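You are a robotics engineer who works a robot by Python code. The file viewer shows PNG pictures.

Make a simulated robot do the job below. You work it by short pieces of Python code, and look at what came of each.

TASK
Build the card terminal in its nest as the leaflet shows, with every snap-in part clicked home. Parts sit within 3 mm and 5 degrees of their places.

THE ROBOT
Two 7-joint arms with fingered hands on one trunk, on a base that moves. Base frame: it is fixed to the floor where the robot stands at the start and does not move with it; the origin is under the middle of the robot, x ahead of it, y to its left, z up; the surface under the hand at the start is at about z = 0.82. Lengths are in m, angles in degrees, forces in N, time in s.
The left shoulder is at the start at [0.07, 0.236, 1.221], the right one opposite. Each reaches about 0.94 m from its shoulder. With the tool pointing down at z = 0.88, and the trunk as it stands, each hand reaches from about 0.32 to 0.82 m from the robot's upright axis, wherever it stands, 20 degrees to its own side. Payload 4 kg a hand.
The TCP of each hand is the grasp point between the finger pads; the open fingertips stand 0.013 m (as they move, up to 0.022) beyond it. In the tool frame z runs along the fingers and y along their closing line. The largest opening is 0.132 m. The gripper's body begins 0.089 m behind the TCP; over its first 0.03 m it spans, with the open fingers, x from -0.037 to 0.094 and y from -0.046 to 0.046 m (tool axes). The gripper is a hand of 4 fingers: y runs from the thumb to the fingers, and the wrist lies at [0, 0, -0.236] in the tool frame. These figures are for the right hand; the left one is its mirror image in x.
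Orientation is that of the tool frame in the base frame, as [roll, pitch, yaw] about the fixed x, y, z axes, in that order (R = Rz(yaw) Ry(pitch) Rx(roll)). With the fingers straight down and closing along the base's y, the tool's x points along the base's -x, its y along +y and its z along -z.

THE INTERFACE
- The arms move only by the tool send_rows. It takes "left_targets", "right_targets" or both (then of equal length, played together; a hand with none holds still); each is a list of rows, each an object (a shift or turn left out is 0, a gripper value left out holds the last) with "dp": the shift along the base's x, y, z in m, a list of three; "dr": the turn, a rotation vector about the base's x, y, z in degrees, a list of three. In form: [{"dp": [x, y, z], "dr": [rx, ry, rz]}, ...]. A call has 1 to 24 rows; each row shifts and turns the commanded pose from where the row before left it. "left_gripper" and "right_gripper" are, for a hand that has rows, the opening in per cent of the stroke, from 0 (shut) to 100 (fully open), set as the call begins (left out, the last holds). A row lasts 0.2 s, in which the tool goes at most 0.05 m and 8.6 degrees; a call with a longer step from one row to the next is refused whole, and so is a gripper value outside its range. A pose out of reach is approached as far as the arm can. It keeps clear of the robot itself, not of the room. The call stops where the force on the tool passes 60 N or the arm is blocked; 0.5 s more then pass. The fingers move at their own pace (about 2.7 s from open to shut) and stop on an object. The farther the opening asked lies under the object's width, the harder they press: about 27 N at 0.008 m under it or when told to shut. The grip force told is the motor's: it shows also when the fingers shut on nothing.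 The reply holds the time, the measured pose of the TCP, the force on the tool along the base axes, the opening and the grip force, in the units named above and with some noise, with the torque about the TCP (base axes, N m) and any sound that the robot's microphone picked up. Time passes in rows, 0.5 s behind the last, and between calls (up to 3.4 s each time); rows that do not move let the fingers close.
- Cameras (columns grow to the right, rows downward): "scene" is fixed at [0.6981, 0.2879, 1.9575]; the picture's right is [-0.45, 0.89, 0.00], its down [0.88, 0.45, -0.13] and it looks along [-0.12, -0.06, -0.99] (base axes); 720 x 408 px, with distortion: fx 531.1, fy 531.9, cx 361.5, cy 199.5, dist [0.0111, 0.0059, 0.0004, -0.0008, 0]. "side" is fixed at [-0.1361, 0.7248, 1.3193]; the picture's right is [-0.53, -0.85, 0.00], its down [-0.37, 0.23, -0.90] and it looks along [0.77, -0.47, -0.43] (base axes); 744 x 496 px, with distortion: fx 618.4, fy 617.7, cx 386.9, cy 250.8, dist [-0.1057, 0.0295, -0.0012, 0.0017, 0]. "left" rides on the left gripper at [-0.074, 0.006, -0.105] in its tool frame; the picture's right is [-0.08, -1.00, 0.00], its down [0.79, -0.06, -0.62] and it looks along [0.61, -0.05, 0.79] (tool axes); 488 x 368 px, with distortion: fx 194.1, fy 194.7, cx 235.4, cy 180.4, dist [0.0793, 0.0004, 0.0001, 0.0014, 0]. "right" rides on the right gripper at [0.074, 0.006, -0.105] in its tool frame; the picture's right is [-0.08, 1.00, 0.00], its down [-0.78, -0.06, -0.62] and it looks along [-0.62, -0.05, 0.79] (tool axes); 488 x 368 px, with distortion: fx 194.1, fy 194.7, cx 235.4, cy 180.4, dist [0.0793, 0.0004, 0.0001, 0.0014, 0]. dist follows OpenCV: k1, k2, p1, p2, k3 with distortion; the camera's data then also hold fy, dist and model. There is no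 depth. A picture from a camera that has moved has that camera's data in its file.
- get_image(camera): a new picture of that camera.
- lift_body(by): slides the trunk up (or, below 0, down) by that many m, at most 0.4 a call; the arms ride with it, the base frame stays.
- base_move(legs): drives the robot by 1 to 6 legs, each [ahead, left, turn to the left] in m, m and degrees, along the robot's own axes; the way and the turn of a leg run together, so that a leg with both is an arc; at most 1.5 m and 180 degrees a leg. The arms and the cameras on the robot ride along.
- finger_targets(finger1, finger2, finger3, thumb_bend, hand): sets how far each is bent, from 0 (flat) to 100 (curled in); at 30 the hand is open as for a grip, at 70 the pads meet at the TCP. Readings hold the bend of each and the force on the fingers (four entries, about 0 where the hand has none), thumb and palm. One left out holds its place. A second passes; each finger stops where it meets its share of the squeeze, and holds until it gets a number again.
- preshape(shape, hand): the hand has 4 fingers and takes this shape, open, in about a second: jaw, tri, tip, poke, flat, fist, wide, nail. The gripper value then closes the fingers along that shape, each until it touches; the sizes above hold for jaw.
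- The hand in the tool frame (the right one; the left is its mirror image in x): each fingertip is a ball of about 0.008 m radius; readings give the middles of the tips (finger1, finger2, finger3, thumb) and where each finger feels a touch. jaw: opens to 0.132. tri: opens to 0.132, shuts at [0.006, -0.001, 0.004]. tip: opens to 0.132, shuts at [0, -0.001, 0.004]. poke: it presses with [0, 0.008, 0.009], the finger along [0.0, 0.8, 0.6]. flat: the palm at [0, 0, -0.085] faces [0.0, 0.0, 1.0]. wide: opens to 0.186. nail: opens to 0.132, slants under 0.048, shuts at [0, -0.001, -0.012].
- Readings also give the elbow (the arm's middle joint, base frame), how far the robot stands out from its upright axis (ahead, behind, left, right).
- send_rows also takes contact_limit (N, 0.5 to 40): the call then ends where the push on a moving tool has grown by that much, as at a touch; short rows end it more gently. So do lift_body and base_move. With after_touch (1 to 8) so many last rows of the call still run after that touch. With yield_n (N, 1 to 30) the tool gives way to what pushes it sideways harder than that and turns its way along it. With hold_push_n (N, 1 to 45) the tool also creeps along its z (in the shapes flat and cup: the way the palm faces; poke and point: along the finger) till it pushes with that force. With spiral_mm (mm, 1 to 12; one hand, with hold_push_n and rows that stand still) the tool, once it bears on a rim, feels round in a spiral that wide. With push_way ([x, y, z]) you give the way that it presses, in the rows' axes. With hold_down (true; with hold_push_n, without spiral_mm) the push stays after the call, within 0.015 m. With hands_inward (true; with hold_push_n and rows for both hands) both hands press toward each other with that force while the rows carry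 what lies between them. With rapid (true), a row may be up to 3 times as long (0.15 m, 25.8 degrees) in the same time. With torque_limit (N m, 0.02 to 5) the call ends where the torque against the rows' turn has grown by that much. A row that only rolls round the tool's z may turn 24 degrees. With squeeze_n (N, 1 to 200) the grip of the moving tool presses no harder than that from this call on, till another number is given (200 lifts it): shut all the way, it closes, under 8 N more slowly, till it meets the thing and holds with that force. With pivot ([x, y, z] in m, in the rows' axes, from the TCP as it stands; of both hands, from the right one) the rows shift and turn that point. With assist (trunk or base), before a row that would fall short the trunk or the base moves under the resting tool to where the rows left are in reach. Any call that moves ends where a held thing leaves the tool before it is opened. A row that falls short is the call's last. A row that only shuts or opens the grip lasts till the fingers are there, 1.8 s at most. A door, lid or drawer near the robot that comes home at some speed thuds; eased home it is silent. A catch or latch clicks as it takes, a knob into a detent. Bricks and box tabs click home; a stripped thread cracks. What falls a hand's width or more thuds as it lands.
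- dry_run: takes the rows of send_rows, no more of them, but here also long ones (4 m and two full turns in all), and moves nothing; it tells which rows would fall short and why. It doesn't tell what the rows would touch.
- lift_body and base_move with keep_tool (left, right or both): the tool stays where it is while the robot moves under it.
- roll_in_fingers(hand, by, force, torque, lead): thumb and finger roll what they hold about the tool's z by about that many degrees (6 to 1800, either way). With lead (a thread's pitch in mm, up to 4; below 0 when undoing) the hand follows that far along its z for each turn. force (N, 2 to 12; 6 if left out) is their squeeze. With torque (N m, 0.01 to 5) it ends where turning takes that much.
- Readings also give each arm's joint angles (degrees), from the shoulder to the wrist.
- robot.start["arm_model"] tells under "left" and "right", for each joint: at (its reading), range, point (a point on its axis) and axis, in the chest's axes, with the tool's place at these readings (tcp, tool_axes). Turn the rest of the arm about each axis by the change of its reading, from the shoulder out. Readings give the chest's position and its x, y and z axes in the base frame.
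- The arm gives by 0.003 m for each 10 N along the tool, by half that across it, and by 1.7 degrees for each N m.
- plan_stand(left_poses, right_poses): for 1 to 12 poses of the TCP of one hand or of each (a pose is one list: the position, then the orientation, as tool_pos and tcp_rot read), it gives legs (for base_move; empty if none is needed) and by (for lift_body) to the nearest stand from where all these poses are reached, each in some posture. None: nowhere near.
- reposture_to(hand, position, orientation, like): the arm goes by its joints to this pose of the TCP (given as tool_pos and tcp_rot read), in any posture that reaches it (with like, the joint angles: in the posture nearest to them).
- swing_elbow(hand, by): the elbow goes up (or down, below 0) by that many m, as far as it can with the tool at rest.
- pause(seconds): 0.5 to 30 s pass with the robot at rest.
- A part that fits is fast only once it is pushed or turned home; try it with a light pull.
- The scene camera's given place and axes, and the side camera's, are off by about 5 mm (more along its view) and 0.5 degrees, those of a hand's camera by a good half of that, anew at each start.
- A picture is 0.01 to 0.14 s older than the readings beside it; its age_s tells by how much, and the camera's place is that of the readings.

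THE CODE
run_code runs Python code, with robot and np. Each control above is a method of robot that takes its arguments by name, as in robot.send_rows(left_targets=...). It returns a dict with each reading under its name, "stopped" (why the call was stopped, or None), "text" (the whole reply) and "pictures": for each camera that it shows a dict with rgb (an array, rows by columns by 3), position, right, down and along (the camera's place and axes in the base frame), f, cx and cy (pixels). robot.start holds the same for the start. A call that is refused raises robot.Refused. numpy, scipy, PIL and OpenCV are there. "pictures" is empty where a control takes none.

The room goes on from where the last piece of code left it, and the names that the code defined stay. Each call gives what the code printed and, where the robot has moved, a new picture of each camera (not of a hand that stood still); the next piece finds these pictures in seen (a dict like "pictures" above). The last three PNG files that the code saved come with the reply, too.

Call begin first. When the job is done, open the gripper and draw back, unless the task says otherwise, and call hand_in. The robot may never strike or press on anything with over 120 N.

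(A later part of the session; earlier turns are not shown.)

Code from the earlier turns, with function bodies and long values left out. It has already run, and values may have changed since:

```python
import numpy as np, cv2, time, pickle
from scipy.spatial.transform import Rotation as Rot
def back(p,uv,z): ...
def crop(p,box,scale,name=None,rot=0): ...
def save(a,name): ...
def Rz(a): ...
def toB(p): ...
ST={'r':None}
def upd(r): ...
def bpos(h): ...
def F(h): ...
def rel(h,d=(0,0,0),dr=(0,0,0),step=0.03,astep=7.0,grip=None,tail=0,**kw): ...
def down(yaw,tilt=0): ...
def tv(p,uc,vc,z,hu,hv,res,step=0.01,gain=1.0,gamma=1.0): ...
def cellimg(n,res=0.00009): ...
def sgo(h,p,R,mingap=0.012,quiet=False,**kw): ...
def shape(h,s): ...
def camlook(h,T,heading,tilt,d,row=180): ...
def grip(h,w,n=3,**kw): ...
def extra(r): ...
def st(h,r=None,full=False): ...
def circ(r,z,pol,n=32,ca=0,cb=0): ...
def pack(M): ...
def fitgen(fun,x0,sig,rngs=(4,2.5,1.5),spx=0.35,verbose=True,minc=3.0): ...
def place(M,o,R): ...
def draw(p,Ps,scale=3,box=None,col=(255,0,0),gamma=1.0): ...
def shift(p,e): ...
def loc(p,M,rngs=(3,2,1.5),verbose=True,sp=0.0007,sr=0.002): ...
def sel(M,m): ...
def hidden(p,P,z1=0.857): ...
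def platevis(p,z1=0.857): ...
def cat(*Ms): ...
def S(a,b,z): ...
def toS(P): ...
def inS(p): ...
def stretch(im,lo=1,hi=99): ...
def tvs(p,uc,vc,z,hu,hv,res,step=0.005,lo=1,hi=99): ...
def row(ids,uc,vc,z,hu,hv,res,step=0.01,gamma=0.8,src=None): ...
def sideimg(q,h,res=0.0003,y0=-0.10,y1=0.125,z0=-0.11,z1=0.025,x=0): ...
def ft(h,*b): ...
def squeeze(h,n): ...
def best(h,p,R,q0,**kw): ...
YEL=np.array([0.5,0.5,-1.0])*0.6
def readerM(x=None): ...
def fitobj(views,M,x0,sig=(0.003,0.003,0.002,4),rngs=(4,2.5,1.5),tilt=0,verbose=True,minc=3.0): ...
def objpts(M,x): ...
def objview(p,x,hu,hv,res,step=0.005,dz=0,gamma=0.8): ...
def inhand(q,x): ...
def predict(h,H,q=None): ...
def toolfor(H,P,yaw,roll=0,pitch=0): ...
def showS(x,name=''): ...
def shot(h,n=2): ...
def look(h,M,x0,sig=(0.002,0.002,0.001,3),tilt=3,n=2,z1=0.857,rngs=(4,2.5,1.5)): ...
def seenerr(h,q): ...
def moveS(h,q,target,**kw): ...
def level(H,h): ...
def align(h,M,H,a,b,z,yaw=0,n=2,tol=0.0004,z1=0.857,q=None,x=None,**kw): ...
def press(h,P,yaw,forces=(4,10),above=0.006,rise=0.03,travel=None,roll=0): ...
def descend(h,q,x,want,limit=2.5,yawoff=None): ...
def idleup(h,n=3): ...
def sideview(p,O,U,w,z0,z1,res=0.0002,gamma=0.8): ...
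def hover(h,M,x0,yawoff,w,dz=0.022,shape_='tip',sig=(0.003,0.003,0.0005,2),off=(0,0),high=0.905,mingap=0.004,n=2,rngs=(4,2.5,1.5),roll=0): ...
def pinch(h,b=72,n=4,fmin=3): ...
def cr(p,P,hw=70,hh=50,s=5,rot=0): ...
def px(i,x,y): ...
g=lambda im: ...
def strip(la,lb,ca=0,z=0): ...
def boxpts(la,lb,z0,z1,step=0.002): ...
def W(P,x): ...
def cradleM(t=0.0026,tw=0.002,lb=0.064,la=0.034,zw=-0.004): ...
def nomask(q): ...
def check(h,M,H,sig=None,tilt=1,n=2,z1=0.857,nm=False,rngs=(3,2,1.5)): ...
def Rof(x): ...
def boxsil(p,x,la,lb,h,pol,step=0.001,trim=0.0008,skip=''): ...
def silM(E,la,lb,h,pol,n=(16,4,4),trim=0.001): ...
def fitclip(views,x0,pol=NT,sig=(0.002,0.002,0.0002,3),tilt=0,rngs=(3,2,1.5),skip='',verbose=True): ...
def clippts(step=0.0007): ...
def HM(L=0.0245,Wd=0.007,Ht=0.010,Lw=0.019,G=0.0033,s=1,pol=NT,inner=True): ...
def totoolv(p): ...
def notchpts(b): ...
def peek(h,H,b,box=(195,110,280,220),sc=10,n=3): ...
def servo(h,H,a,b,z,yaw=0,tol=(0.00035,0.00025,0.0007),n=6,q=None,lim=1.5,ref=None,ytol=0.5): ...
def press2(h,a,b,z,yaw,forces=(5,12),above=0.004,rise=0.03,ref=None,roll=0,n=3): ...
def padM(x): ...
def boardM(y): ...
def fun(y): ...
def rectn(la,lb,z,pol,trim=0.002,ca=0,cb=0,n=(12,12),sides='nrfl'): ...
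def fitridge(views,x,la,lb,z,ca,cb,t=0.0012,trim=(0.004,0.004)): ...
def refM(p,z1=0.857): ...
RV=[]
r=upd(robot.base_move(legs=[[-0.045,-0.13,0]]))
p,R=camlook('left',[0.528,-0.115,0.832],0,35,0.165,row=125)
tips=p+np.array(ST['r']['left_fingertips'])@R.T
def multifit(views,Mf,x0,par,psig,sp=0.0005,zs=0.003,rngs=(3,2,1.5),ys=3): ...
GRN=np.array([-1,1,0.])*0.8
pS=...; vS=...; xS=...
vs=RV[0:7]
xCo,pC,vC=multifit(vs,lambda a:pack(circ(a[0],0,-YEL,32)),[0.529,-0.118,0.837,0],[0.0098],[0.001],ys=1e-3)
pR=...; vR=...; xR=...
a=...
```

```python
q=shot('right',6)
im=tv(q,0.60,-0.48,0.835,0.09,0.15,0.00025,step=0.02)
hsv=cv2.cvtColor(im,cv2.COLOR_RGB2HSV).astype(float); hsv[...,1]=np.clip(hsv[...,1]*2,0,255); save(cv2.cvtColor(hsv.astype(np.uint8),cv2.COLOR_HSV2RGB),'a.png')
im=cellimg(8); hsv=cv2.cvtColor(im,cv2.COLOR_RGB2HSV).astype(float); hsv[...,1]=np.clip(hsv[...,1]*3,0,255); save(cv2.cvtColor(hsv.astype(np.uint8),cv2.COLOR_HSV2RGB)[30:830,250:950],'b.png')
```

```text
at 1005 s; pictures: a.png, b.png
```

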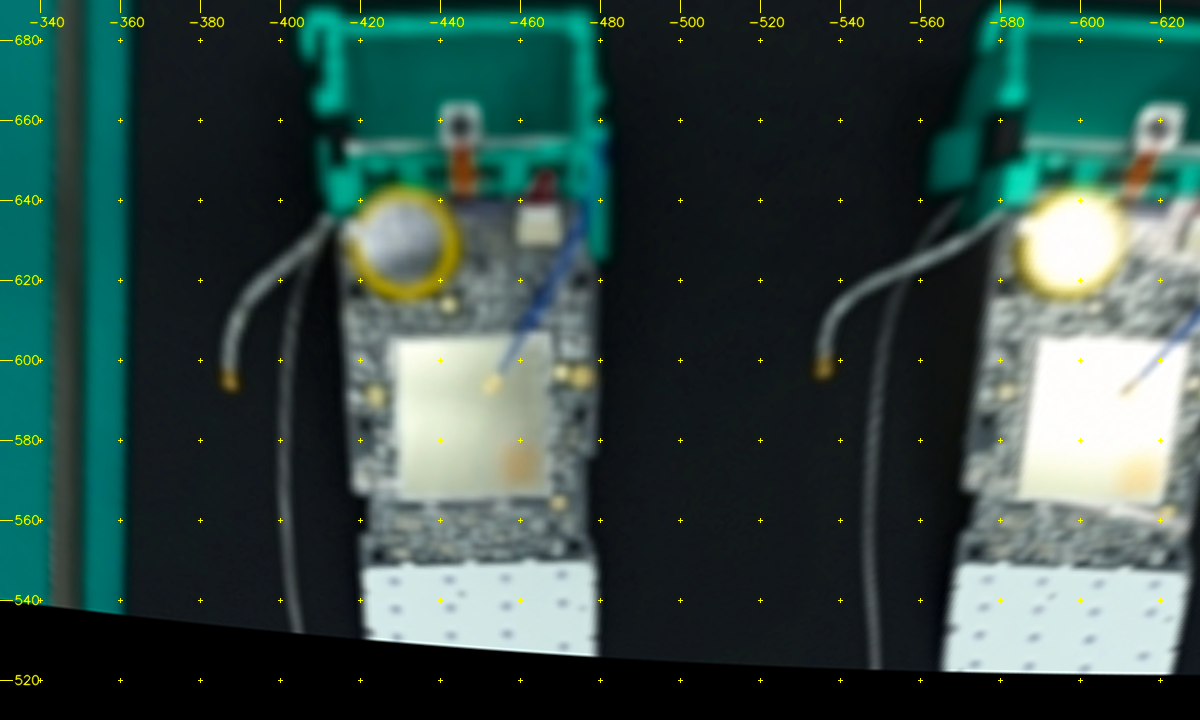

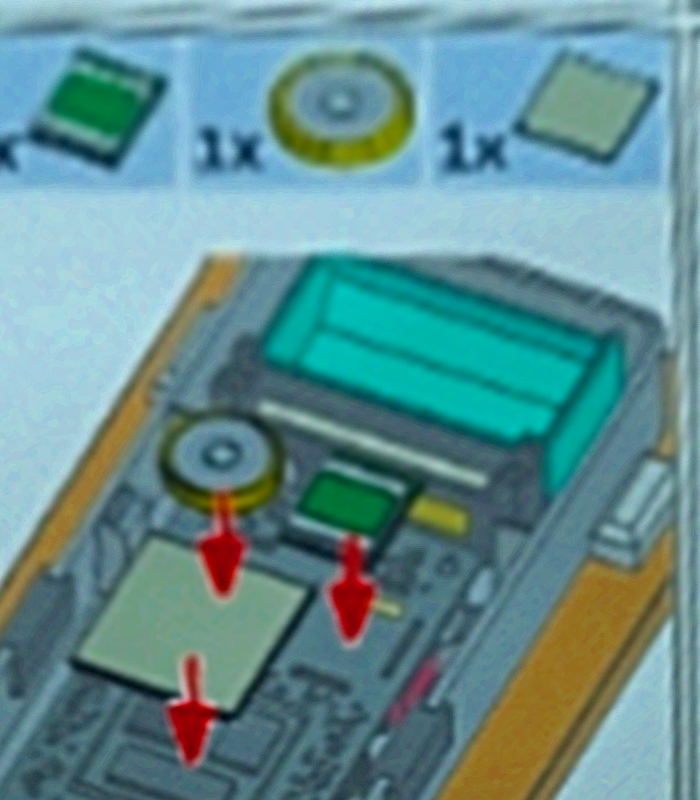

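```python
NTL=np.array([1.0,-0.5,-0.3])
print(back(RV[5],[118,123],0.823),back(RV[5],[331,151],0.823),back(RV[5],[308,198],0.823),back(RV[5],[132,180],0.823))
def traysel(p,M):
    ok=(((p['position']-M[0])*M[2]).sum(1)>0.003)
    return sel(M,ok)
def trayM(la,lb,c,yaw,p,th=0.003):
    top=place(pack(rectn(la,lb,0,NTL,trim=0.003,n=(14,40))),c,Rz(yaw))
    return top
x0=np.array([0.5305,-0.122,0.823]); yaw0=-3.5
def trayfor(p,c,yaw,la,lb,vis=None):
    P,T,Sd,Wt=place(pack(rectn(la,lb,0,NTL,trim=0.003,n=(14,44))),c,Rz(yaw))
    if vis is None: vis=((p['position']-P)*Sd).sum(1)>0
    P=P.copy(); P[~vis,2]=0.8202
    return (P,T,Sd,Wt),vis
viss=[trayfor(p,x0,yaw0,0.052,0.16)[1] for p in RV]
y=np.array([0.5305,-0.122,0.823,-3.5,0.052,0.160])
def fun(y): return [(p,)+trayfor(p,y[:3]+y[6+3*i:9+3*i],y[3],y[4],y[5],viss[i])[0][:0]+(lambda M:(M[0]+np.where(viss[i][:,None],0,[0,0,y[8+3*i]]),)+M[1:])(trayfor(p,y[:3]+y[6+3*i:9+3*i],y[3],y[4],y[5],viss[i])[0]) for i,p in enumerate(RV)]
y,sd=fitgen(fun,list(y)+[0]*21,[0.003,0.003,0.001,2,0.003,0.004]+[0.0005]*21,rngs=(6,4,2.5,1.5)); print((y[:6]*[1e3,1e3,1e3,1,1e3,1e3]).round(2),(y[6:].reshape(-1,3)*1000).round(1).tolist())
TRY=y[:6].copy()
def trayref(p): return trayfor(p,TRY[:3],TRY[3],TRY[4],TRY[5])[0]
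RL=[loc(p,trayref(p)) for p in RV]
save(np.vstack([draw(p,trayref(p)[0],scale=2.4,box=(90,20,390,220)) for p in (RL[1],RL[4])]),'a.png')
xS,pS,_=multifit([RL[i] for i in (0,1,3,4,5)],lambda a:pack(rectn(a[0],a[1],0,None,trim=0.003)),xS,pS,[0.002,0.002],sp=0.0001)
xCo,pC,_=multifit(RL,lambda a:pack(circ(a[0],0,-YEL,32)),xCo,pC,[0.001],ys=1e-3,sp=0.0001)
xR,pR,_=multifit(RL[1:],lambda a:pack(rectn(a[0],a[1],0,GRN,trim=0.001,n=(8,10))),xR,pR,[0.001,0.001],sp=0.0001)
```

```text
[ 0.4933 -0.2136  0.823 ] [ 0.5057 -0.0346  0.823 ] [ 0.5629 -0.0373  0.823 ] [ 0.5514 -0.218   0.823 ]
  fit n 730 inl 0.99 med 0.09
[ 528.99 -118.42  824.23   -3.89   56.07  164.3 ] [[-0.0, 0.1, 0.5], [0.1, -0.6, 0.1], [0.3, -0.0, -0.1], [0.0, 0.1, -0.3], [0.0, 0.7, -0.1], [-0.3, -0.2, -0.4], [-0.1, 0.0, 0.3]]
  fit n 116 inl 1.00 med 0.08
  loc mm [ 0.04 -0.16 -0.68] deg [0.03 0.   0.  ] sd [0.19 0.23 0.4 ]
  fit n 116 inl 1.00 med 0.06
  loc mm [-0.08  0.59 -0.14] deg [0.   0.   0.03] sd [0.14 0.15 0.3 ]
  fit n 86 inl 1.00 med 0.10
  loc mm [-0.33  0.02  0.06] deg [0.01 0.01 0.  ] sd [0.13 0.44 0.3 ]
  fit n 114 inl 0.98 med 0.08
  loc mm [-0.03 -0.17  0.37] deg [-0.    0.01 -0.01] sd [0.14 0.22 0.29]
  fit n 102 inl 1.00 med 0.08
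  loc mm [-0.05 -0.73  0.23] deg [-0.04 -0.01  0.02] sd [0.14 0.29 0.31]
  fit n 103 inl 0.97 med 0.07
  loc mm [0.27 0.17 0.41] deg [ 0.02 -0.02 -0.03] sd [0.25 0.32 0.39]
  fit n 93 inl 0.97 med 0.08
  loc mm [ 0.21 -0.03 -0.38] deg [ 0.02  0.02 -0.02] sd [0.25 0.27 0.2 ]
  fit n 229 inl 0.92 med 0.10
  pose [532.39 -72.58 832.13] -16.58 par [36.39 38.51] sd [0.14 0.13] zsd 0.20
  fit n 222 inl 0.96 med 0.15
  pose [ 529.   -118.4   835.54] -0.0 par [9.91] sd [0.05] zsd 0.18
  fit n 209 inl 0.94 med 0.16
  pose [ 524.24 -158.22  836.72] -3.62 par [11.55 15.93] sd [0.18 0.2 ] zsd 0.21
at 1005 s; pictures: a.png
```

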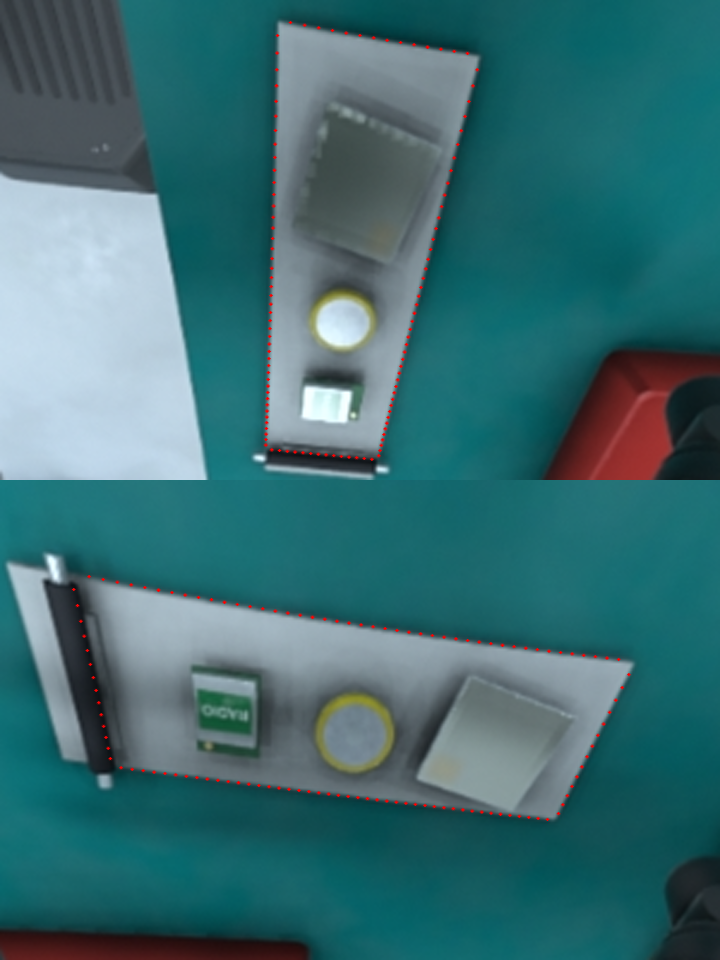

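```python
def trayref(p):
    M=trayfor(p,TRY[:3],TRY[3],TRY[4],TRY[5])[0]; return sel(M,M[0][:,1]>-0.185)
MRA=pack(rectn(pR[0],pR[1],0,GRN,trim=0.001,n=(8,10)))
MCO=pack(circ(pC[0],0,-YEL,32))
MSH=pack(rectn(pS[1],pS[0],0,None,trim=0.003))
ZN=-0.0032
def seepart(h,M,x0,ref,n=2,nm=False,sig=None,tilt=0,rngs=(3,2,1.5)):
    q=shot(h,n); q=loc(q,ref(q),verbose=False)
    sig=sig or (0.0015,0.0015,0.0001,0.001 if len(M[0])==32 else 2)
    x=fitobj([nomask(q) if nm else q],M,x0[:4],sig=sig,tilt=tilt,verbose=False,rngs=rngs)
    print('   part',(x[:3]*1000).round(2),'yaw %.2f'%x[3],'in tool',(inhand(q,x)[0]*1000).round(2),'read-seen',((bpos(h)-q['tcp'])*1000).round(1))
    return q,x
def thindown(h,M,x0,yawoff,w,e,ref,off=(0,0),high=0.885,tol=(0.0008,0.0006,0.00035),approach=True):
    """off: where the part's origin is to lie in the tool frame (x,y)"""
    R=down(x0[3]+yawoff); want=np.array([off[0],off[1]-0.0005,ZN-e])
    if approach:
        shape(h,'nail'); grip(h,w,n=2)
        p=x0[:3]-R@want
        sgo(h,[p[0],p[1],high],R,astep=8,quiet=True,step=0.025); sgo(h,p+[0,0,e+0.005],R,step=0.012,quiet=True)
    x=x0
    for i in range(6):
        q,x=seepart(h,M,x,ref); x[2]=x0[2]
        d=x[:3]-q['R']@want-q['tcp']; dt=d@q['R']
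        if (np.abs(dt)<tol).all(): break
        Rw=down(x[3]+yawoff); dr=Rot.from_matrix(Rw@q['R'].T).as_rotvec(degrees=True)
        if i>0 or np.abs(dr).max()<0.4: dr=np.zeros(3)
        r=rel(h,d,dr,step=0.002,tail=1,contact_limit=1.8)
        if r['stopped']: st(h); print(r.get(h+'_touch')); q,x=seepart(h,M,x,ref); break
    return q,x
q,x=thindown('left',MRA,np.r_[xR],-90,0.026,0.0026,trayref)
st('left',full=True)
save(draw(q,objpts(MRA,x),scale=7,box=(160,130,320,230),gamma=0.8),'a.png')
```

```text
part [ 523.95 -158.21  836.72] yaw -3.55 in tool [0.37 0.75 0.46] read-seen [-1.  -0.4  0. ]
   part [ 523.89 -158.25  836.72] yaw -3.41 in tool [ 0.49 -0.42 -5.47] read-seen [-0.4  0.  -0.1]
L t 1015.1 uvz [ 523.2 -157.7  831.1] rpy [-179.8    0.1  -93.8] F [ 0.   0.  -0.3] w 0.0264 g 0.1  
   q [85.0, -16.2, -120.0, 78.0, -61.1, 0.6, 2.1] ff [0.1, 0.0, 0.0, 0.0, 0.0, 0.0] tips [[-22.1, 98.6, -8.4], [0.3, 21.2, -11.1], [22.8, 99.1, -8.8], [0.0, -23.1, -13.2]] T [0.01, 0.03, -0.02]
at 1015 s; pictures: scene, left, side, a.png
```

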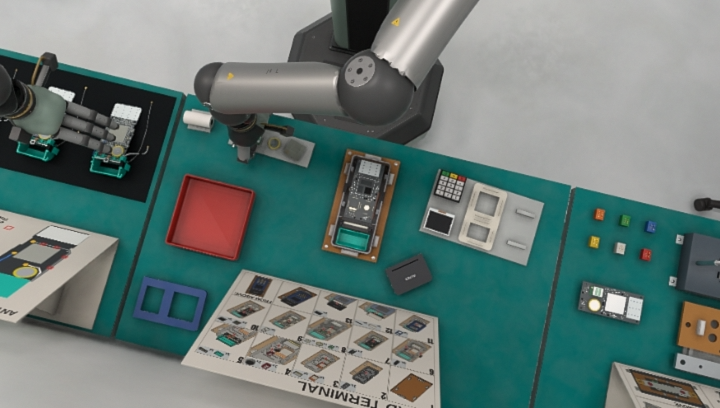

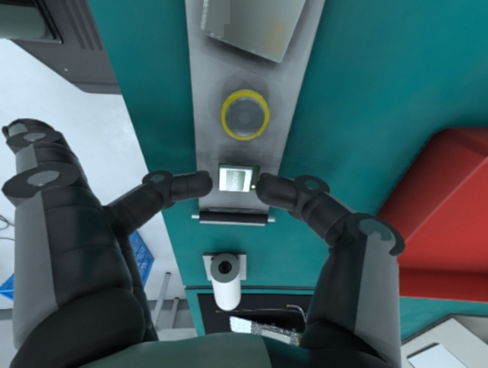

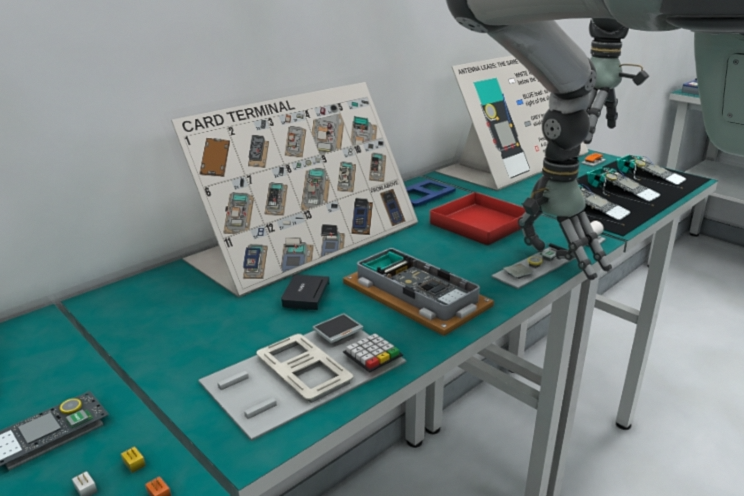

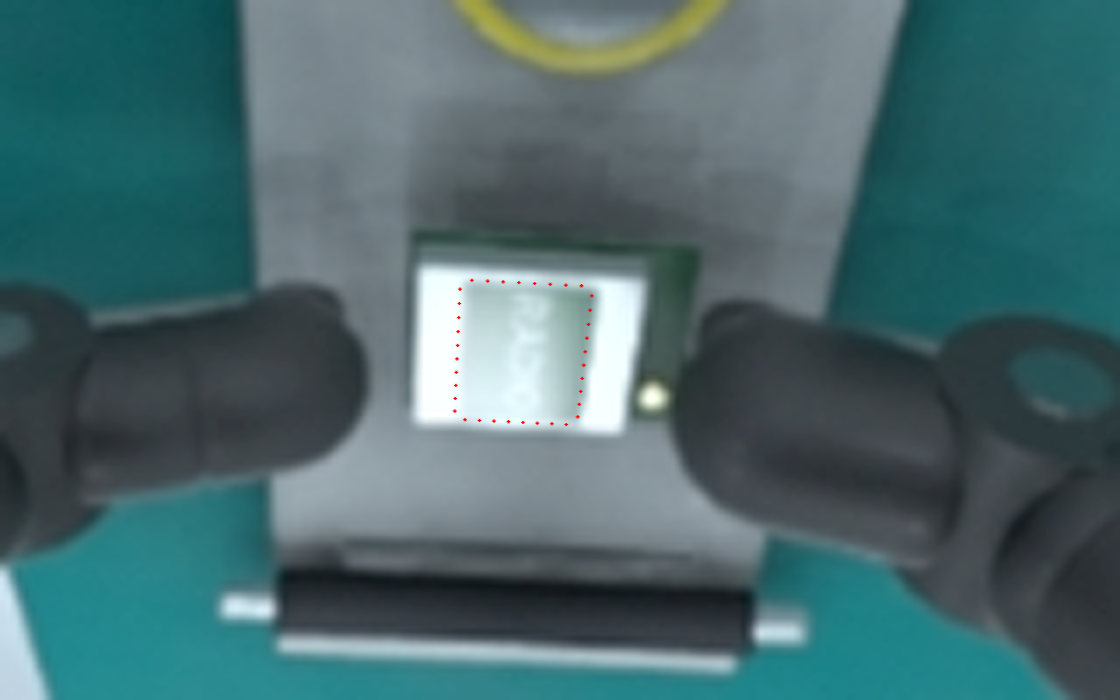

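```python
def thinlift(h,M,x,w,sq=6,ref=None,nm=False):
    grip(h,max(0,w),n=4,squeeze_n=sq); st(h,full=True); print(ST['r'][h+'_touch'])
    idleup(h); print(ST['r'][h+'_touch'])
    q,x=seepart(h,M,x,ref,nm=nm,sig=(0.002,0.002,0.0002,0.001 if len(M[0])==32 else 3),rngs=(4,2.5,1.5)); H=inhand(q,x); q0=q
    rel(h,[0,0,0.004],step=0.001); st(h)
    q,x=seepart(h,M,predict(h,H),ref,nm=nm,sig=(0.002,0.002,0.0007,0.001 if len(M[0])==32 else 3),tilt=3)
    save(np.hstack([draw(p,objpts(M,predict(h,H,p)),scale=6,box=(180,130,295,230),gamma=0.8) for p in (q0,q)]),'a.png'); print('   tilt',x[4:].round(1))
    return q,x,H
q,x,H=thinlift('left',MRA,x,0.004,ref=trayref)
```

```text
L t 1016.8 uvz [ 523.  -157.8  831.4] rpy [-179.8    0.1  -93.8] F [-0.4 -0.3  1.1] w 0.0197 g 6.3  
   q [85.1, -16.2, -120.0, 78.1, -61.1, 0.6, 2.1] ff [0.0, 5.1, 0.1, 0.0, 5.0, 0.0] tips [[-23.0, 87.8, -0.7], [-1.0, 17.3, -11.0], [23.0, 88.5, -1.5], [0.1, -19.4, -12.9]] T [0.0, -0.05, 0.0]
[None, [0.0003, 0.0122, -0.0044], None, [0.0002, -0.0138, -0.0031]]
L t 1019.5 uvz [ 523.  -157.8  831.4] rpy [-179.8    0.1  -93.8] F [ 0.1 -0.   0.4] w 0.1017 g 5.0  
   q [85.1, -16.2, -120.0, 78.1, -61.1, 0.6, 2.1] ff [0.1, 5.2, 0.1, 0.0, 5.1, 0.1] tips [[-22.8, 93.5, -4.7], [-1.0, 17.3, -11.0], [23.4, 94.6, -5.7], [0.1, -19.4, -12.9]] T [-0.01, 0.01, 0.0]
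[None, [0.0004, 0.0114, -0.0048], None, [0.0, -0.0143, -0.0031]]
   part [ 522.89 -158.49  836.72] yaw -3.63 in tool [ 0.76  0.4  -5.19] read-seen [-0.3 -0.  -0.1]
L t 1020.6 uvz [ 523.9 -159.3  835.1] rpy [-179.8    0.1  -93.8] F [-0.  -0.5 -0.3] w 0.1014 g 4.8  
   part [ 522.62 -159.9   840.34] yaw -3.79 in tool [ 1.53  0.76 -5.52] read-seen [ 0.4 -0.9  0.3]
   tilt [ 0.  -0.1]
at 1021 s; pictures: scene, left, side, a.png
```

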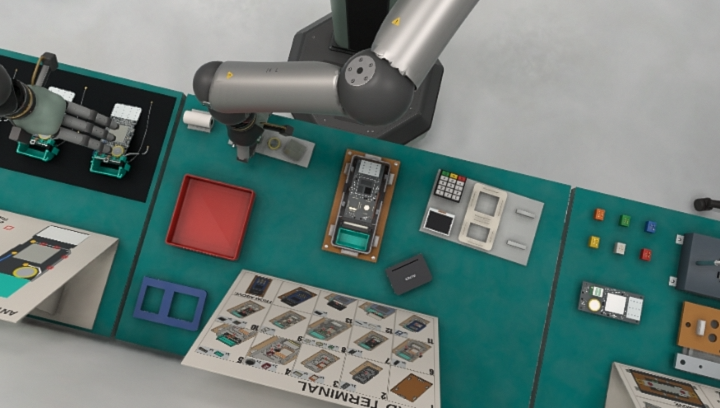

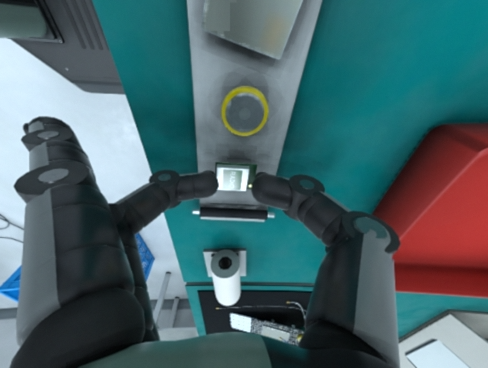

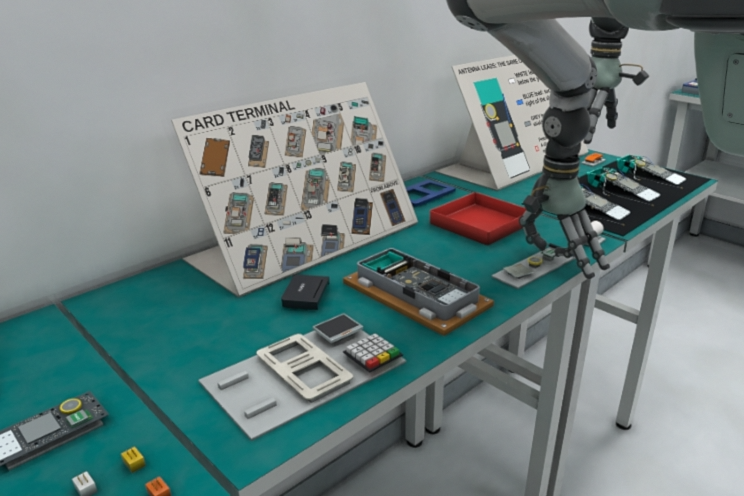

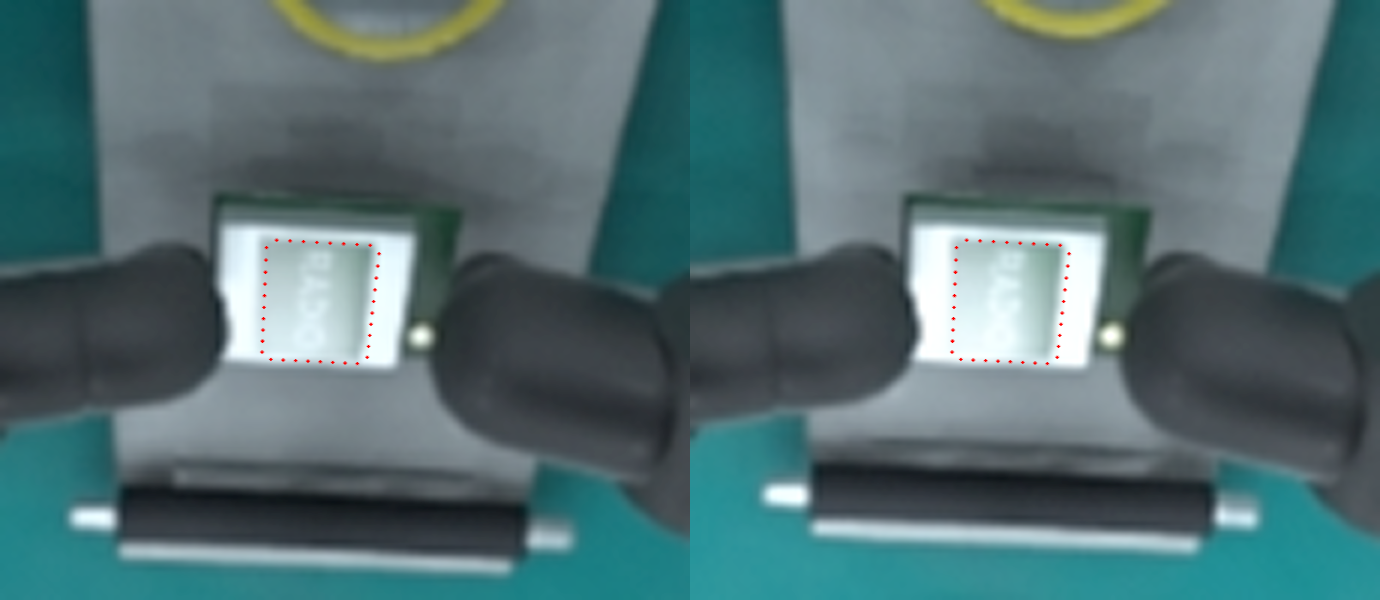

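```python
rel('left',[0,0,0.012],step=0.003)
for i in range(8):
    upd(robot.finger_targets(finger1=100,finger3=100,hand='left')); b=ST['r']['left_bend']; print(b,ST['r']['left_finger forces'],(np.array(ST['r']['left_fingertips'])*1000).round(1).tolist())
    if min(b[0],b[2])>96: break
q=shot('left',2); save(draw(q,objpts(MRA,predict('left',H,q)),scale=5,box=(120,100,330,260),gamma=0.8),'a.png')
```

```text
[22.0, 70.0, 22.0, 53.0] [0.0, 5.0, 0.1, 0.0, 5.1, 0.0] [[-22.7, 79.3, 4.0], [-1.0, 17.3, -11.0], [23.2, 81.0, 3.0], [0.1, -19.4, -12.9]]
[34.0, 70.0, 33.0, 53.0] [0.0, 5.0, 0.0, 0.0, 4.9, 0.1] [[-23.2, 66.5, 9.9], [-1.0, 17.3, -11.0], [23.1, 67.1, 8.7], [0.1, -19.4, -12.9]]
[42.0, 72.0, 42.0, 50.0] [0.0, 3.0, 0.0, 0.0, 3.0, 0.0] [[-23.3, 50.6, 13.0], [-0.1, 14.8, -12.0], [23.5, 53.5, 13.2], [-0.6, -18.6, -13.6]]
[50.0, 72.0, 49.0, 50.0] [0.0, 3.1, 0.0, 0.0, 3.2, 0.0] [[-23.2, 37.1, 13.9], [-0.1, 14.8, -12.0], [22.4, 38.7, 12.8], [-0.6, -18.6, -13.6]]
[59.0, 72.0, 58.0, 50.0] [0.0, 3.1, 0.0, 0.1, 3.1, 0.0] [[-23.5, 23.3, 12.3], [-0.1, 14.8, -12.0], [22.5, 24.7, 12.7], [-0.6, -18.6, -13.6]]
[68.0, 72.0, 67.0, 50.0] [0.1, 3.1, 0.1, 0.0, 3.1, 0.0] [[-22.6, 8.6, 8.3], [-0.1, 14.8, -12.0], [23.2, 11.3, 8.7], [-0.6, -18.6, -13.6]]
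[74.0, 72.0, 73.0, 50.0] [0.1, 3.1, 0.1, 0.1, 3.1, 0.1] [[-22.9, -3.4, 4.9], [-0.1, 14.8, -12.0], [22.9, -1.5, 4.9], [-0.6, -18.6, -13.6]]
[77.0, 72.0, 77.0, 50.0] [0.1, 3.0, 0.0, 0.0, 3.1, 0.0] [[-23.3, -8.8, -0.4], [-0.1, 14.8, -12.0], [23.6, -7.8, 0.8], [-0.6, -18.6, -13.6]]
at 1031 s; pictures: scene, left, side, a.png
```

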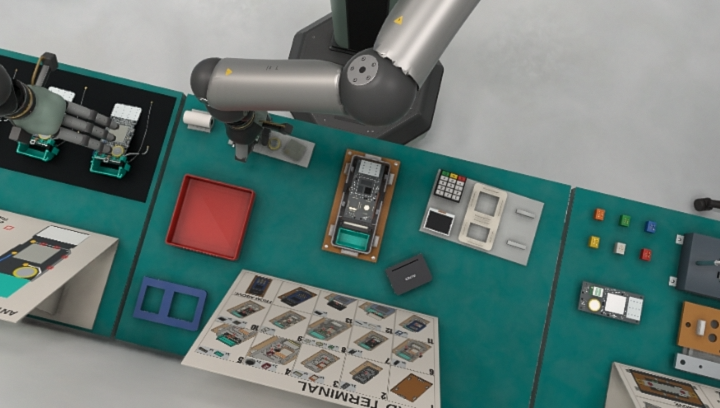

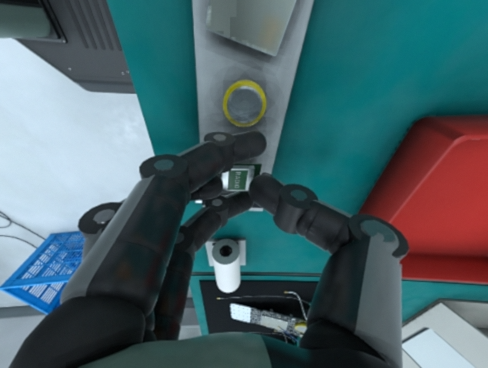

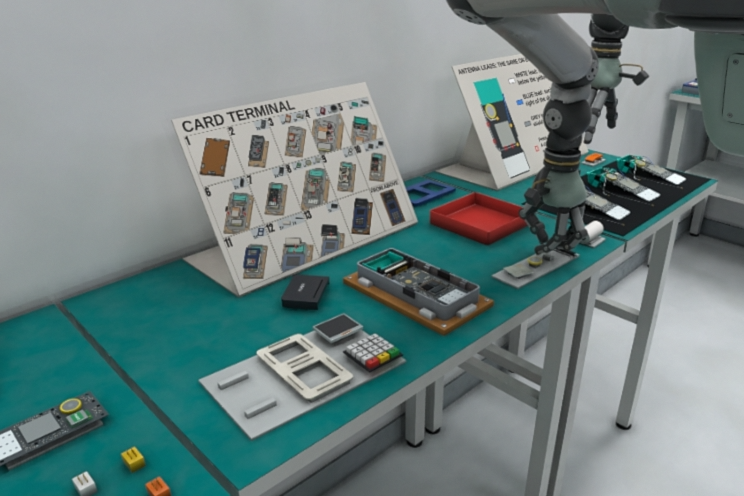

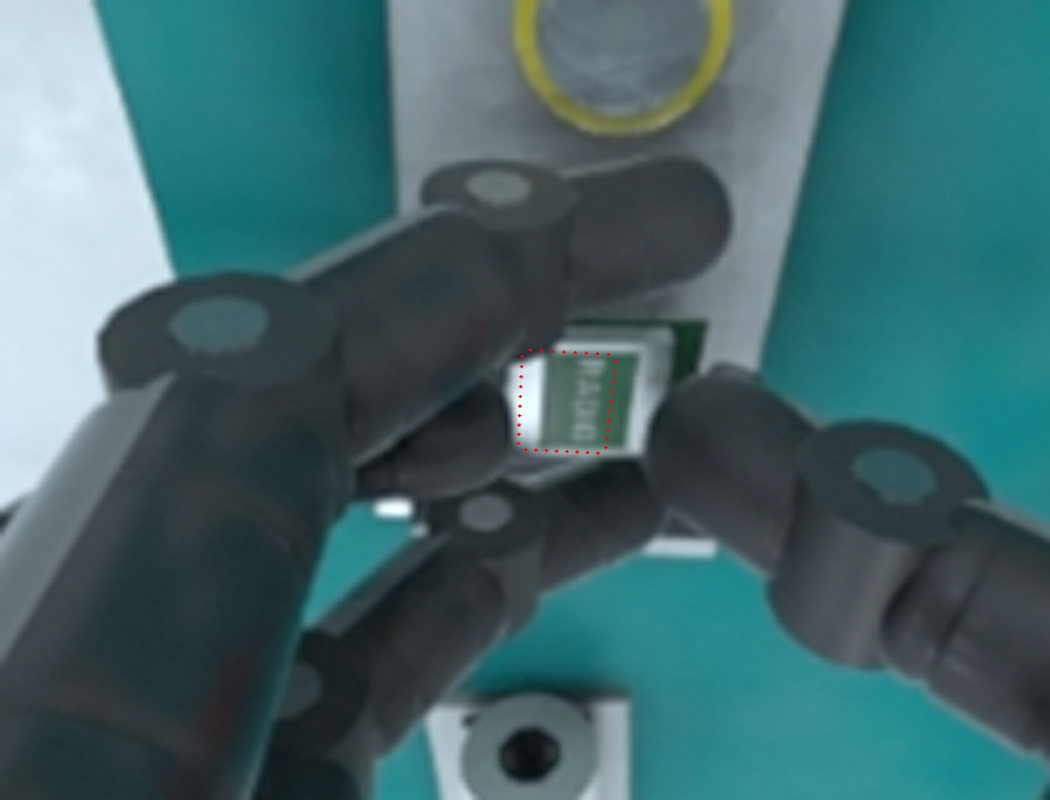

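```python
for i in range(10):
    upd(robot.finger_targets(finger1=100,finger3=100,hand='left')); b=ST['r']['left_bend']; print(b,ST['r']['left_finger forces'],(np.array(ST['r']['left_fingertips'])*1000).round(1).tolist())
    if min(b[0],b[2])>97: break
print(ST['r']['left_touch'])
q=shot('left',2); save(draw(q,objpts(MRA,predict('left',H,q)),scale=5,box=(120,100,330,260),gamma=0.8),'a.png')
```

```text
[80.0, 72.0, 79.0, 50.0] [0.1, 3.1, 0.0, 0.0, 3.1, 0.0] [[-23.3, -12.2, -3.7], [-0.1, 14.8, -12.0], [23.5, -12.3, -2.3], [-0.6, -18.6, -13.6]]
[81.0, 72.0, 80.0, 50.0] [0.1, 3.2, 0.1, 0.0, 3.1, 0.0] [[-23.3, -14.1, -5.8], [-0.1, 14.8, -12.0], [23.8, -12.6, -5.9], [-0.6, -18.6, -13.6]]
[83.0, 72.0, 82.0, 50.0] [0.1, 3.1, 0.0, 0.0, 3.0, 0.0] [[-22.8, -16.1, -9.5], [-0.1, 14.8, -12.0], [23.5, -15.6, -6.9], [-0.6, -18.6, -13.6]]
[84.0, 72.0, 83.0, 50.0] [0.1, 3.1, 0.0, 0.0, 3.1, 0.0] [[-23.9, -18.1, -11.1], [-0.1, 14.8, -12.0], [22.6, -16.9, -9.6], [-0.6, -18.6, -13.6]]
[85.0, 72.0, 85.0, 50.0] [0.0, 3.1, 0.0, 0.0, 3.1, 0.0] [[-22.9, -18.0, -15.5], [-0.1, 14.8, -12.0], [22.5, -18.4, -13.4], [-0.6, -18.6, -13.6]]
[88.0, 72.0, 86.0, 50.0] [0.0, 3.1, 0.0, 0.1, 3.2, 0.1] [[-23.4, -20.2, -19.7], [-0.1, 14.8, -12.0], [22.4, -18.7, -16.4], [-0.6, -18.6, -13.6]]
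[89.0, 70.0, 89.0, 53.0] [0.0, 4.8, 0.0, 0.0, 4.7, 0.0] [[-22.8, -20.4, -22.4], [0.0, 18.0, -10.6], [23.2, -20.3, -20.3], [-0.4, -20.2, -13.4]]
[91.0, 69.0, 90.0, 55.0] [0.0, 5.5, 0.1, 0.0, 5.4, 0.1] [[-22.9, -22.2, -26.0], [0.0, 18.0, -10.6], [22.6, -22.1, -23.6], [0.6, -18.5, -11.6]]
[93.0, 69.0, 92.0, 55.0] [0.0, 5.6, 0.1, 0.1, 5.4, 0.1] [[-22.3, -22.6, -29.4], [0.0, 18.0, -10.6], [23.2, -22.6, -26.8], [-0.3, -20.3, -13.6]]
[95.0, 69.0, 93.0, 55.0] [0.1, 5.7, 0.0, 0.0, 5.8, 0.1] [[-23.6, -23.3, -34.2], [0.0, 18.0, -10.6], [23.2, -22.6, -30.7], [-0.3, -20.3, -13.6]]
[None, [-0.0004, 0.0131, -0.0028], None, [-0.0001, -0.0124, -0.0052]]
at 1041 s; pictures: scene, left, side, a.png
```

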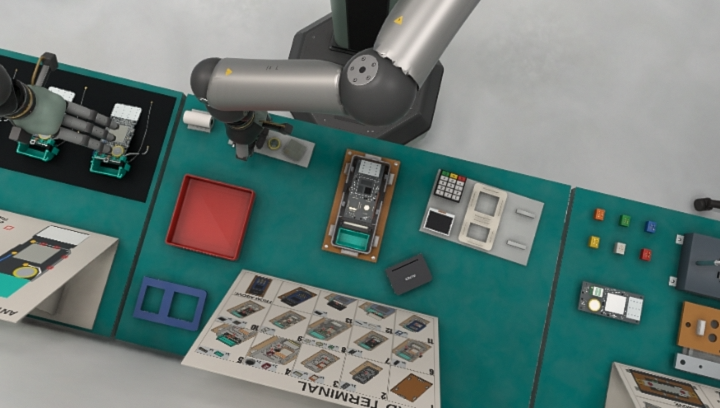

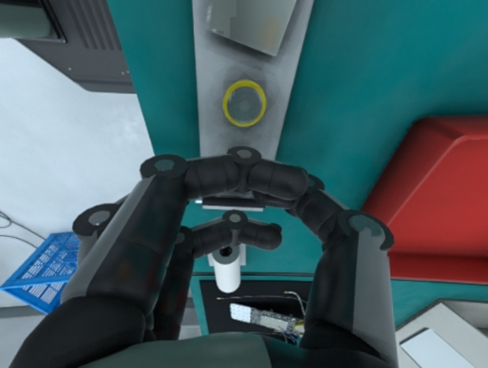

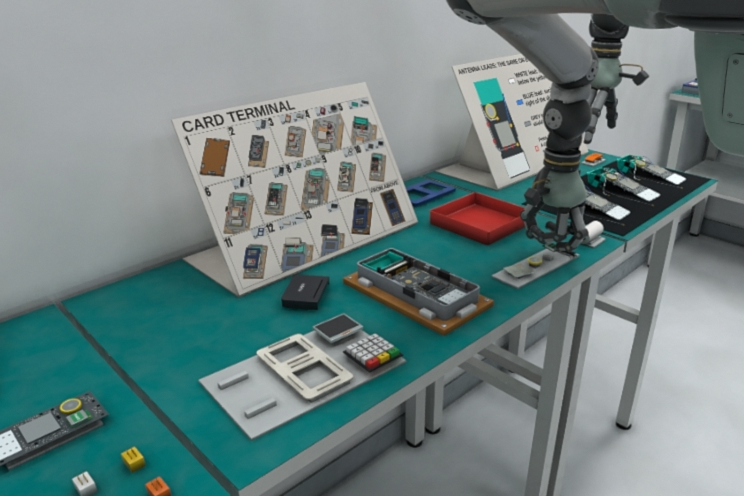

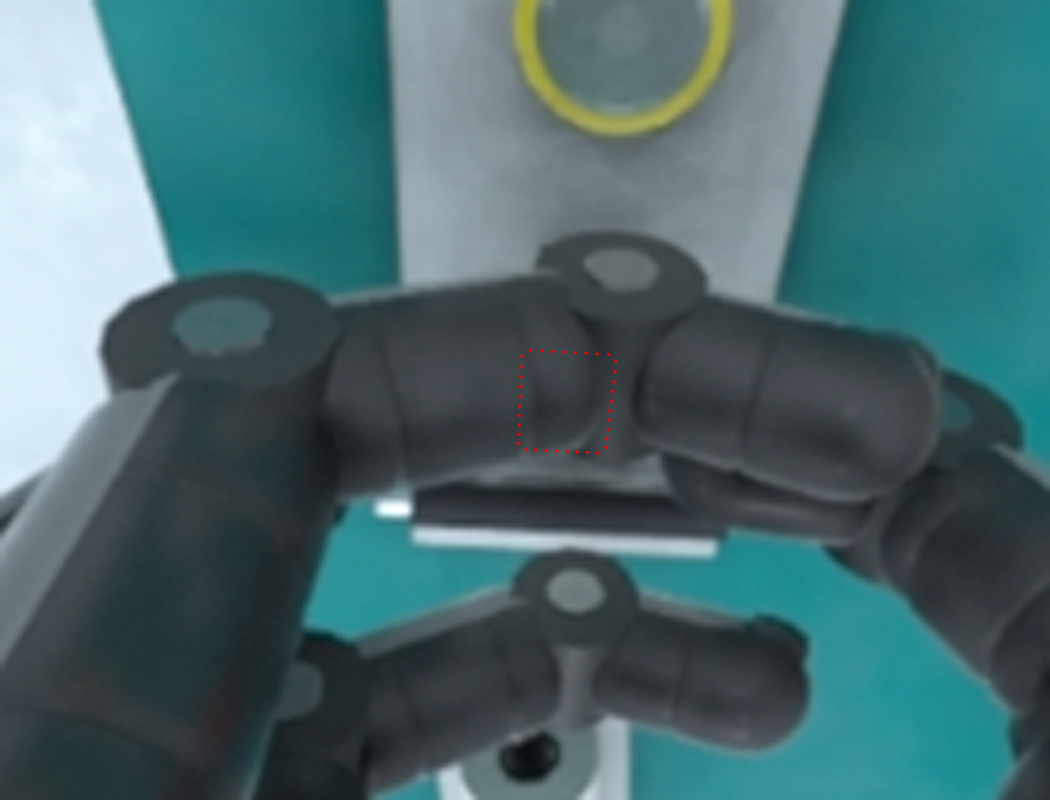

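```python
for i in range(24):
    upd(robot.finger_targets(finger1=0,finger3=0,hand='left')); b=ST['r']['left_bend']
    if i%3==0: print(b,ST['r']['left_finger forces'])
    if max(b[0],b[2])<2: break
st('left',full=True); print(ST['r']['left_touch'])
q=shot('left',3); save(draw(q,objpts(MRA,predict('left',H,q)),scale=8,box=(170,130,310,230),gamma=0.8),'a.png')
```

```text
[89.0, 69.0, 87.0, 55.0] [0.0, 5.9, 0.0, 0.1, 5.7, 0.0]
[65.0, 71.0, 62.0, 50.0] [0.0, 2.6, 0.0, 0.0, 2.4, 0.1]
[36.0, 71.0, 33.0, 50.0] [0.1, 2.5, 0.0, 0.0, 2.5, 0.0]
[21.0, 69.0, 15.0, 53.0] [0.0, 4.8, 0.0, 0.0, 4.5, 0.1]
[14.0, 69.0, 1.0, 53.0] [0.1, 4.8, 0.0, 0.0, 4.5, 0.0]
[13.0, 69.0, 0.0, 53.0] [0.0, 4.8, 0.0, 0.0, 4.5, 0.0]
[13.0, 69.0, 0.0, 53.0] [0.0, 4.8, 0.0, 0.1, 4.5, 0.1]
[13.0, 69.0, 0.0, 53.0] [0.0, 4.8, 0.0, 0.0, 4.4, 0.1]
L t 1065.0 uvz [ 522.8 -159.1  847.3] rpy [-179.8    0.1  -93.8] F [-1.  -0.1  0.2] w 0.0983 g 4.9  
   q [86.7, -15.6, -118.4, 79.9, -62.4, 1.1, 3.0] ff [0.0, 4.8, 0.0, 0.0, 4.5, 0.1] tips [[-22.5, 92.7, -6.0], [0.1, 18.4, -10.0], [22.7, 103.9, -14.3], [0.0, -19.2, -12.8]] T [0.0, 0.01, -0.02]
[None, [0.0007, 0.0131, -0.0028], None, [-0.0008, -0.0117, -0.004]]
at 1065 s; pictures: scene, left, side, a.png
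```

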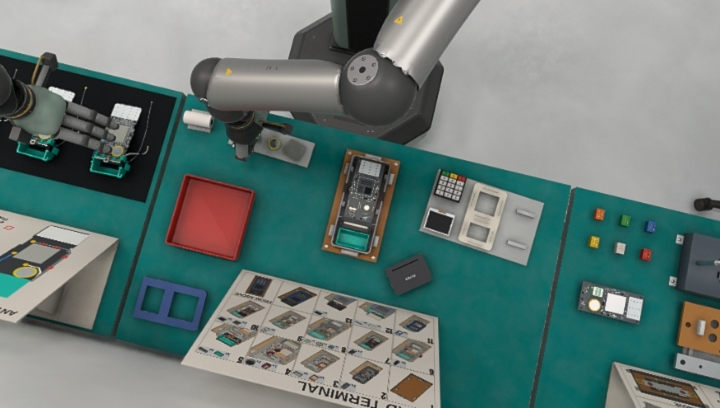

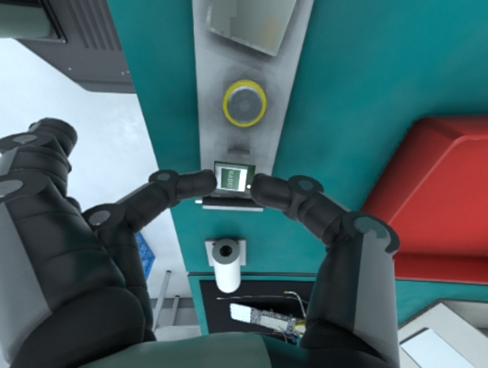

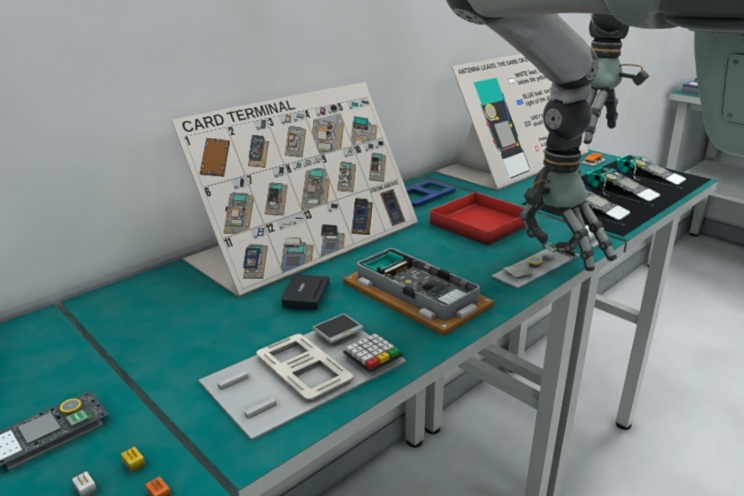

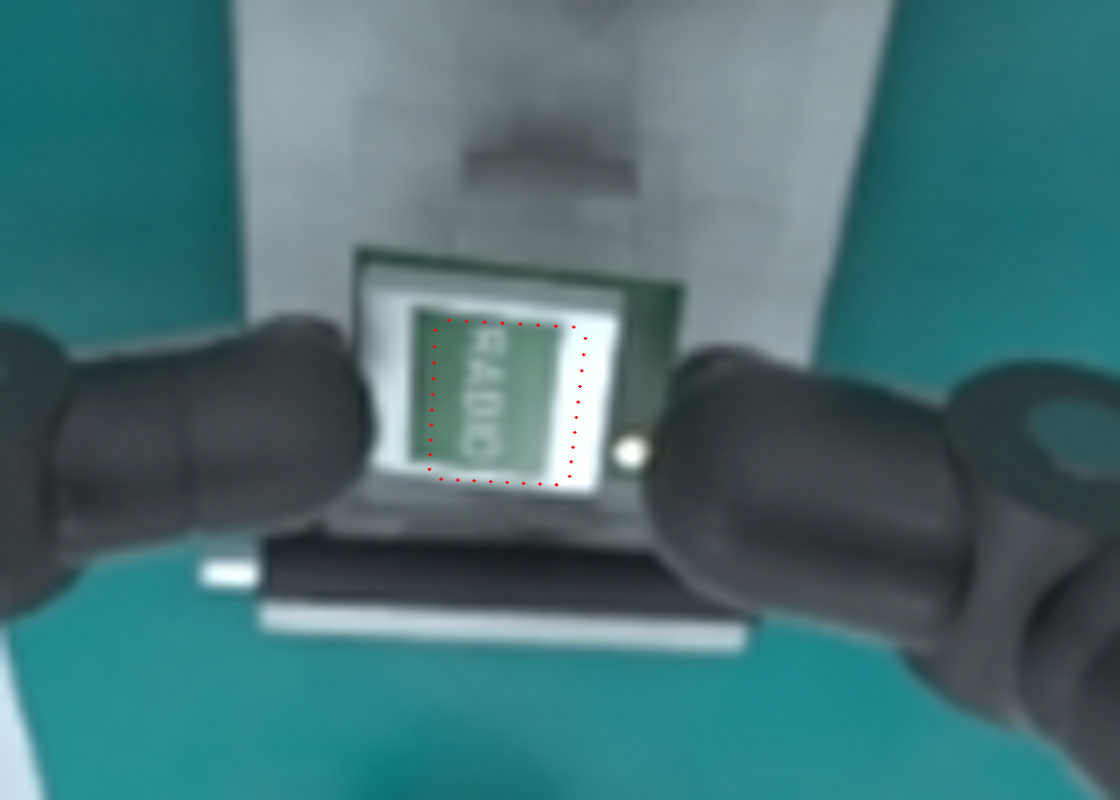

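```python
q=loc(q,trayref(q),verbose=False); x=fitobj([nomask(q)],MRA,predict('left',H,q)+[-0.0015,0,0,0,0,-4],sig=(0.002,0.002,0.0005,3),tilt=5)
d=np.r_[xR[:2]-x[:2],0]; rel('left',d+[0,0,-0.009],step=0.003,tail=1)
r=rel('left',[0,0,-0.010],step=0.0008,contact_limit=1.2); st('left'); 
grip('left',0.028,n=4); squeeze('left',200); st('left',full=True)
rel('left',[0,0,0.008],step=0.003)
q,x=seepart('left',MRA,np.r_[xR],trayref,sig=(0.003,0.003,0.0002,4),rngs=(4,2.5,1.5))
save(draw(q,objpts(MRA,x),scale=7,box=(160,110,320,230),gamma=0.8),'a.png')
```

```text
fit n 33 inl 0.88 med 0.22
  obj mm [ 521.39 -159.15  852.46] yaw,roll,pitch [-3.42  0.46 -4.27] sd [0.19 0.5  0.49] [1.92 2.66 4.4 ]
L t 1068.8 uvz [ 525.9 -157.   832.5] rpy [-179.8    0.1  -93.8] F [ 0.5 -0.  -0.2] w 0.0984 g 4.8 STOP: stopped in row 11 (left hand): the force on the tool changed by as much as was asked; the comma 
L t 1070.9 uvz [ 525.8 -157.   832.7] rpy [-179.8    0.1  -93.8] F [ 0.5 -0.5  0.2] w 0.0276 g 0.0  
   q [85.1, -16.0, -119.7, 77.8, -61.3, 0.7, 1.7] ff [0.0, 0.0, 0.0, 0.1, 0.0, 0.1] tips [[-22.6, 102.9, -12.6], [0.2, 22.3, -11.0], [23.1, 102.7, -12.8], [-0.4, -24.0, -11.2]] T [0.0, -0.02, 0.0]
   part [ 524.48 -157.6   836.72] yaw -3.94 in tool [-0.12  1.2   3.78] read-seen [-0.4  0.3 -0.2]
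at 1072 s; pictures: scene, left, side, a.png
```

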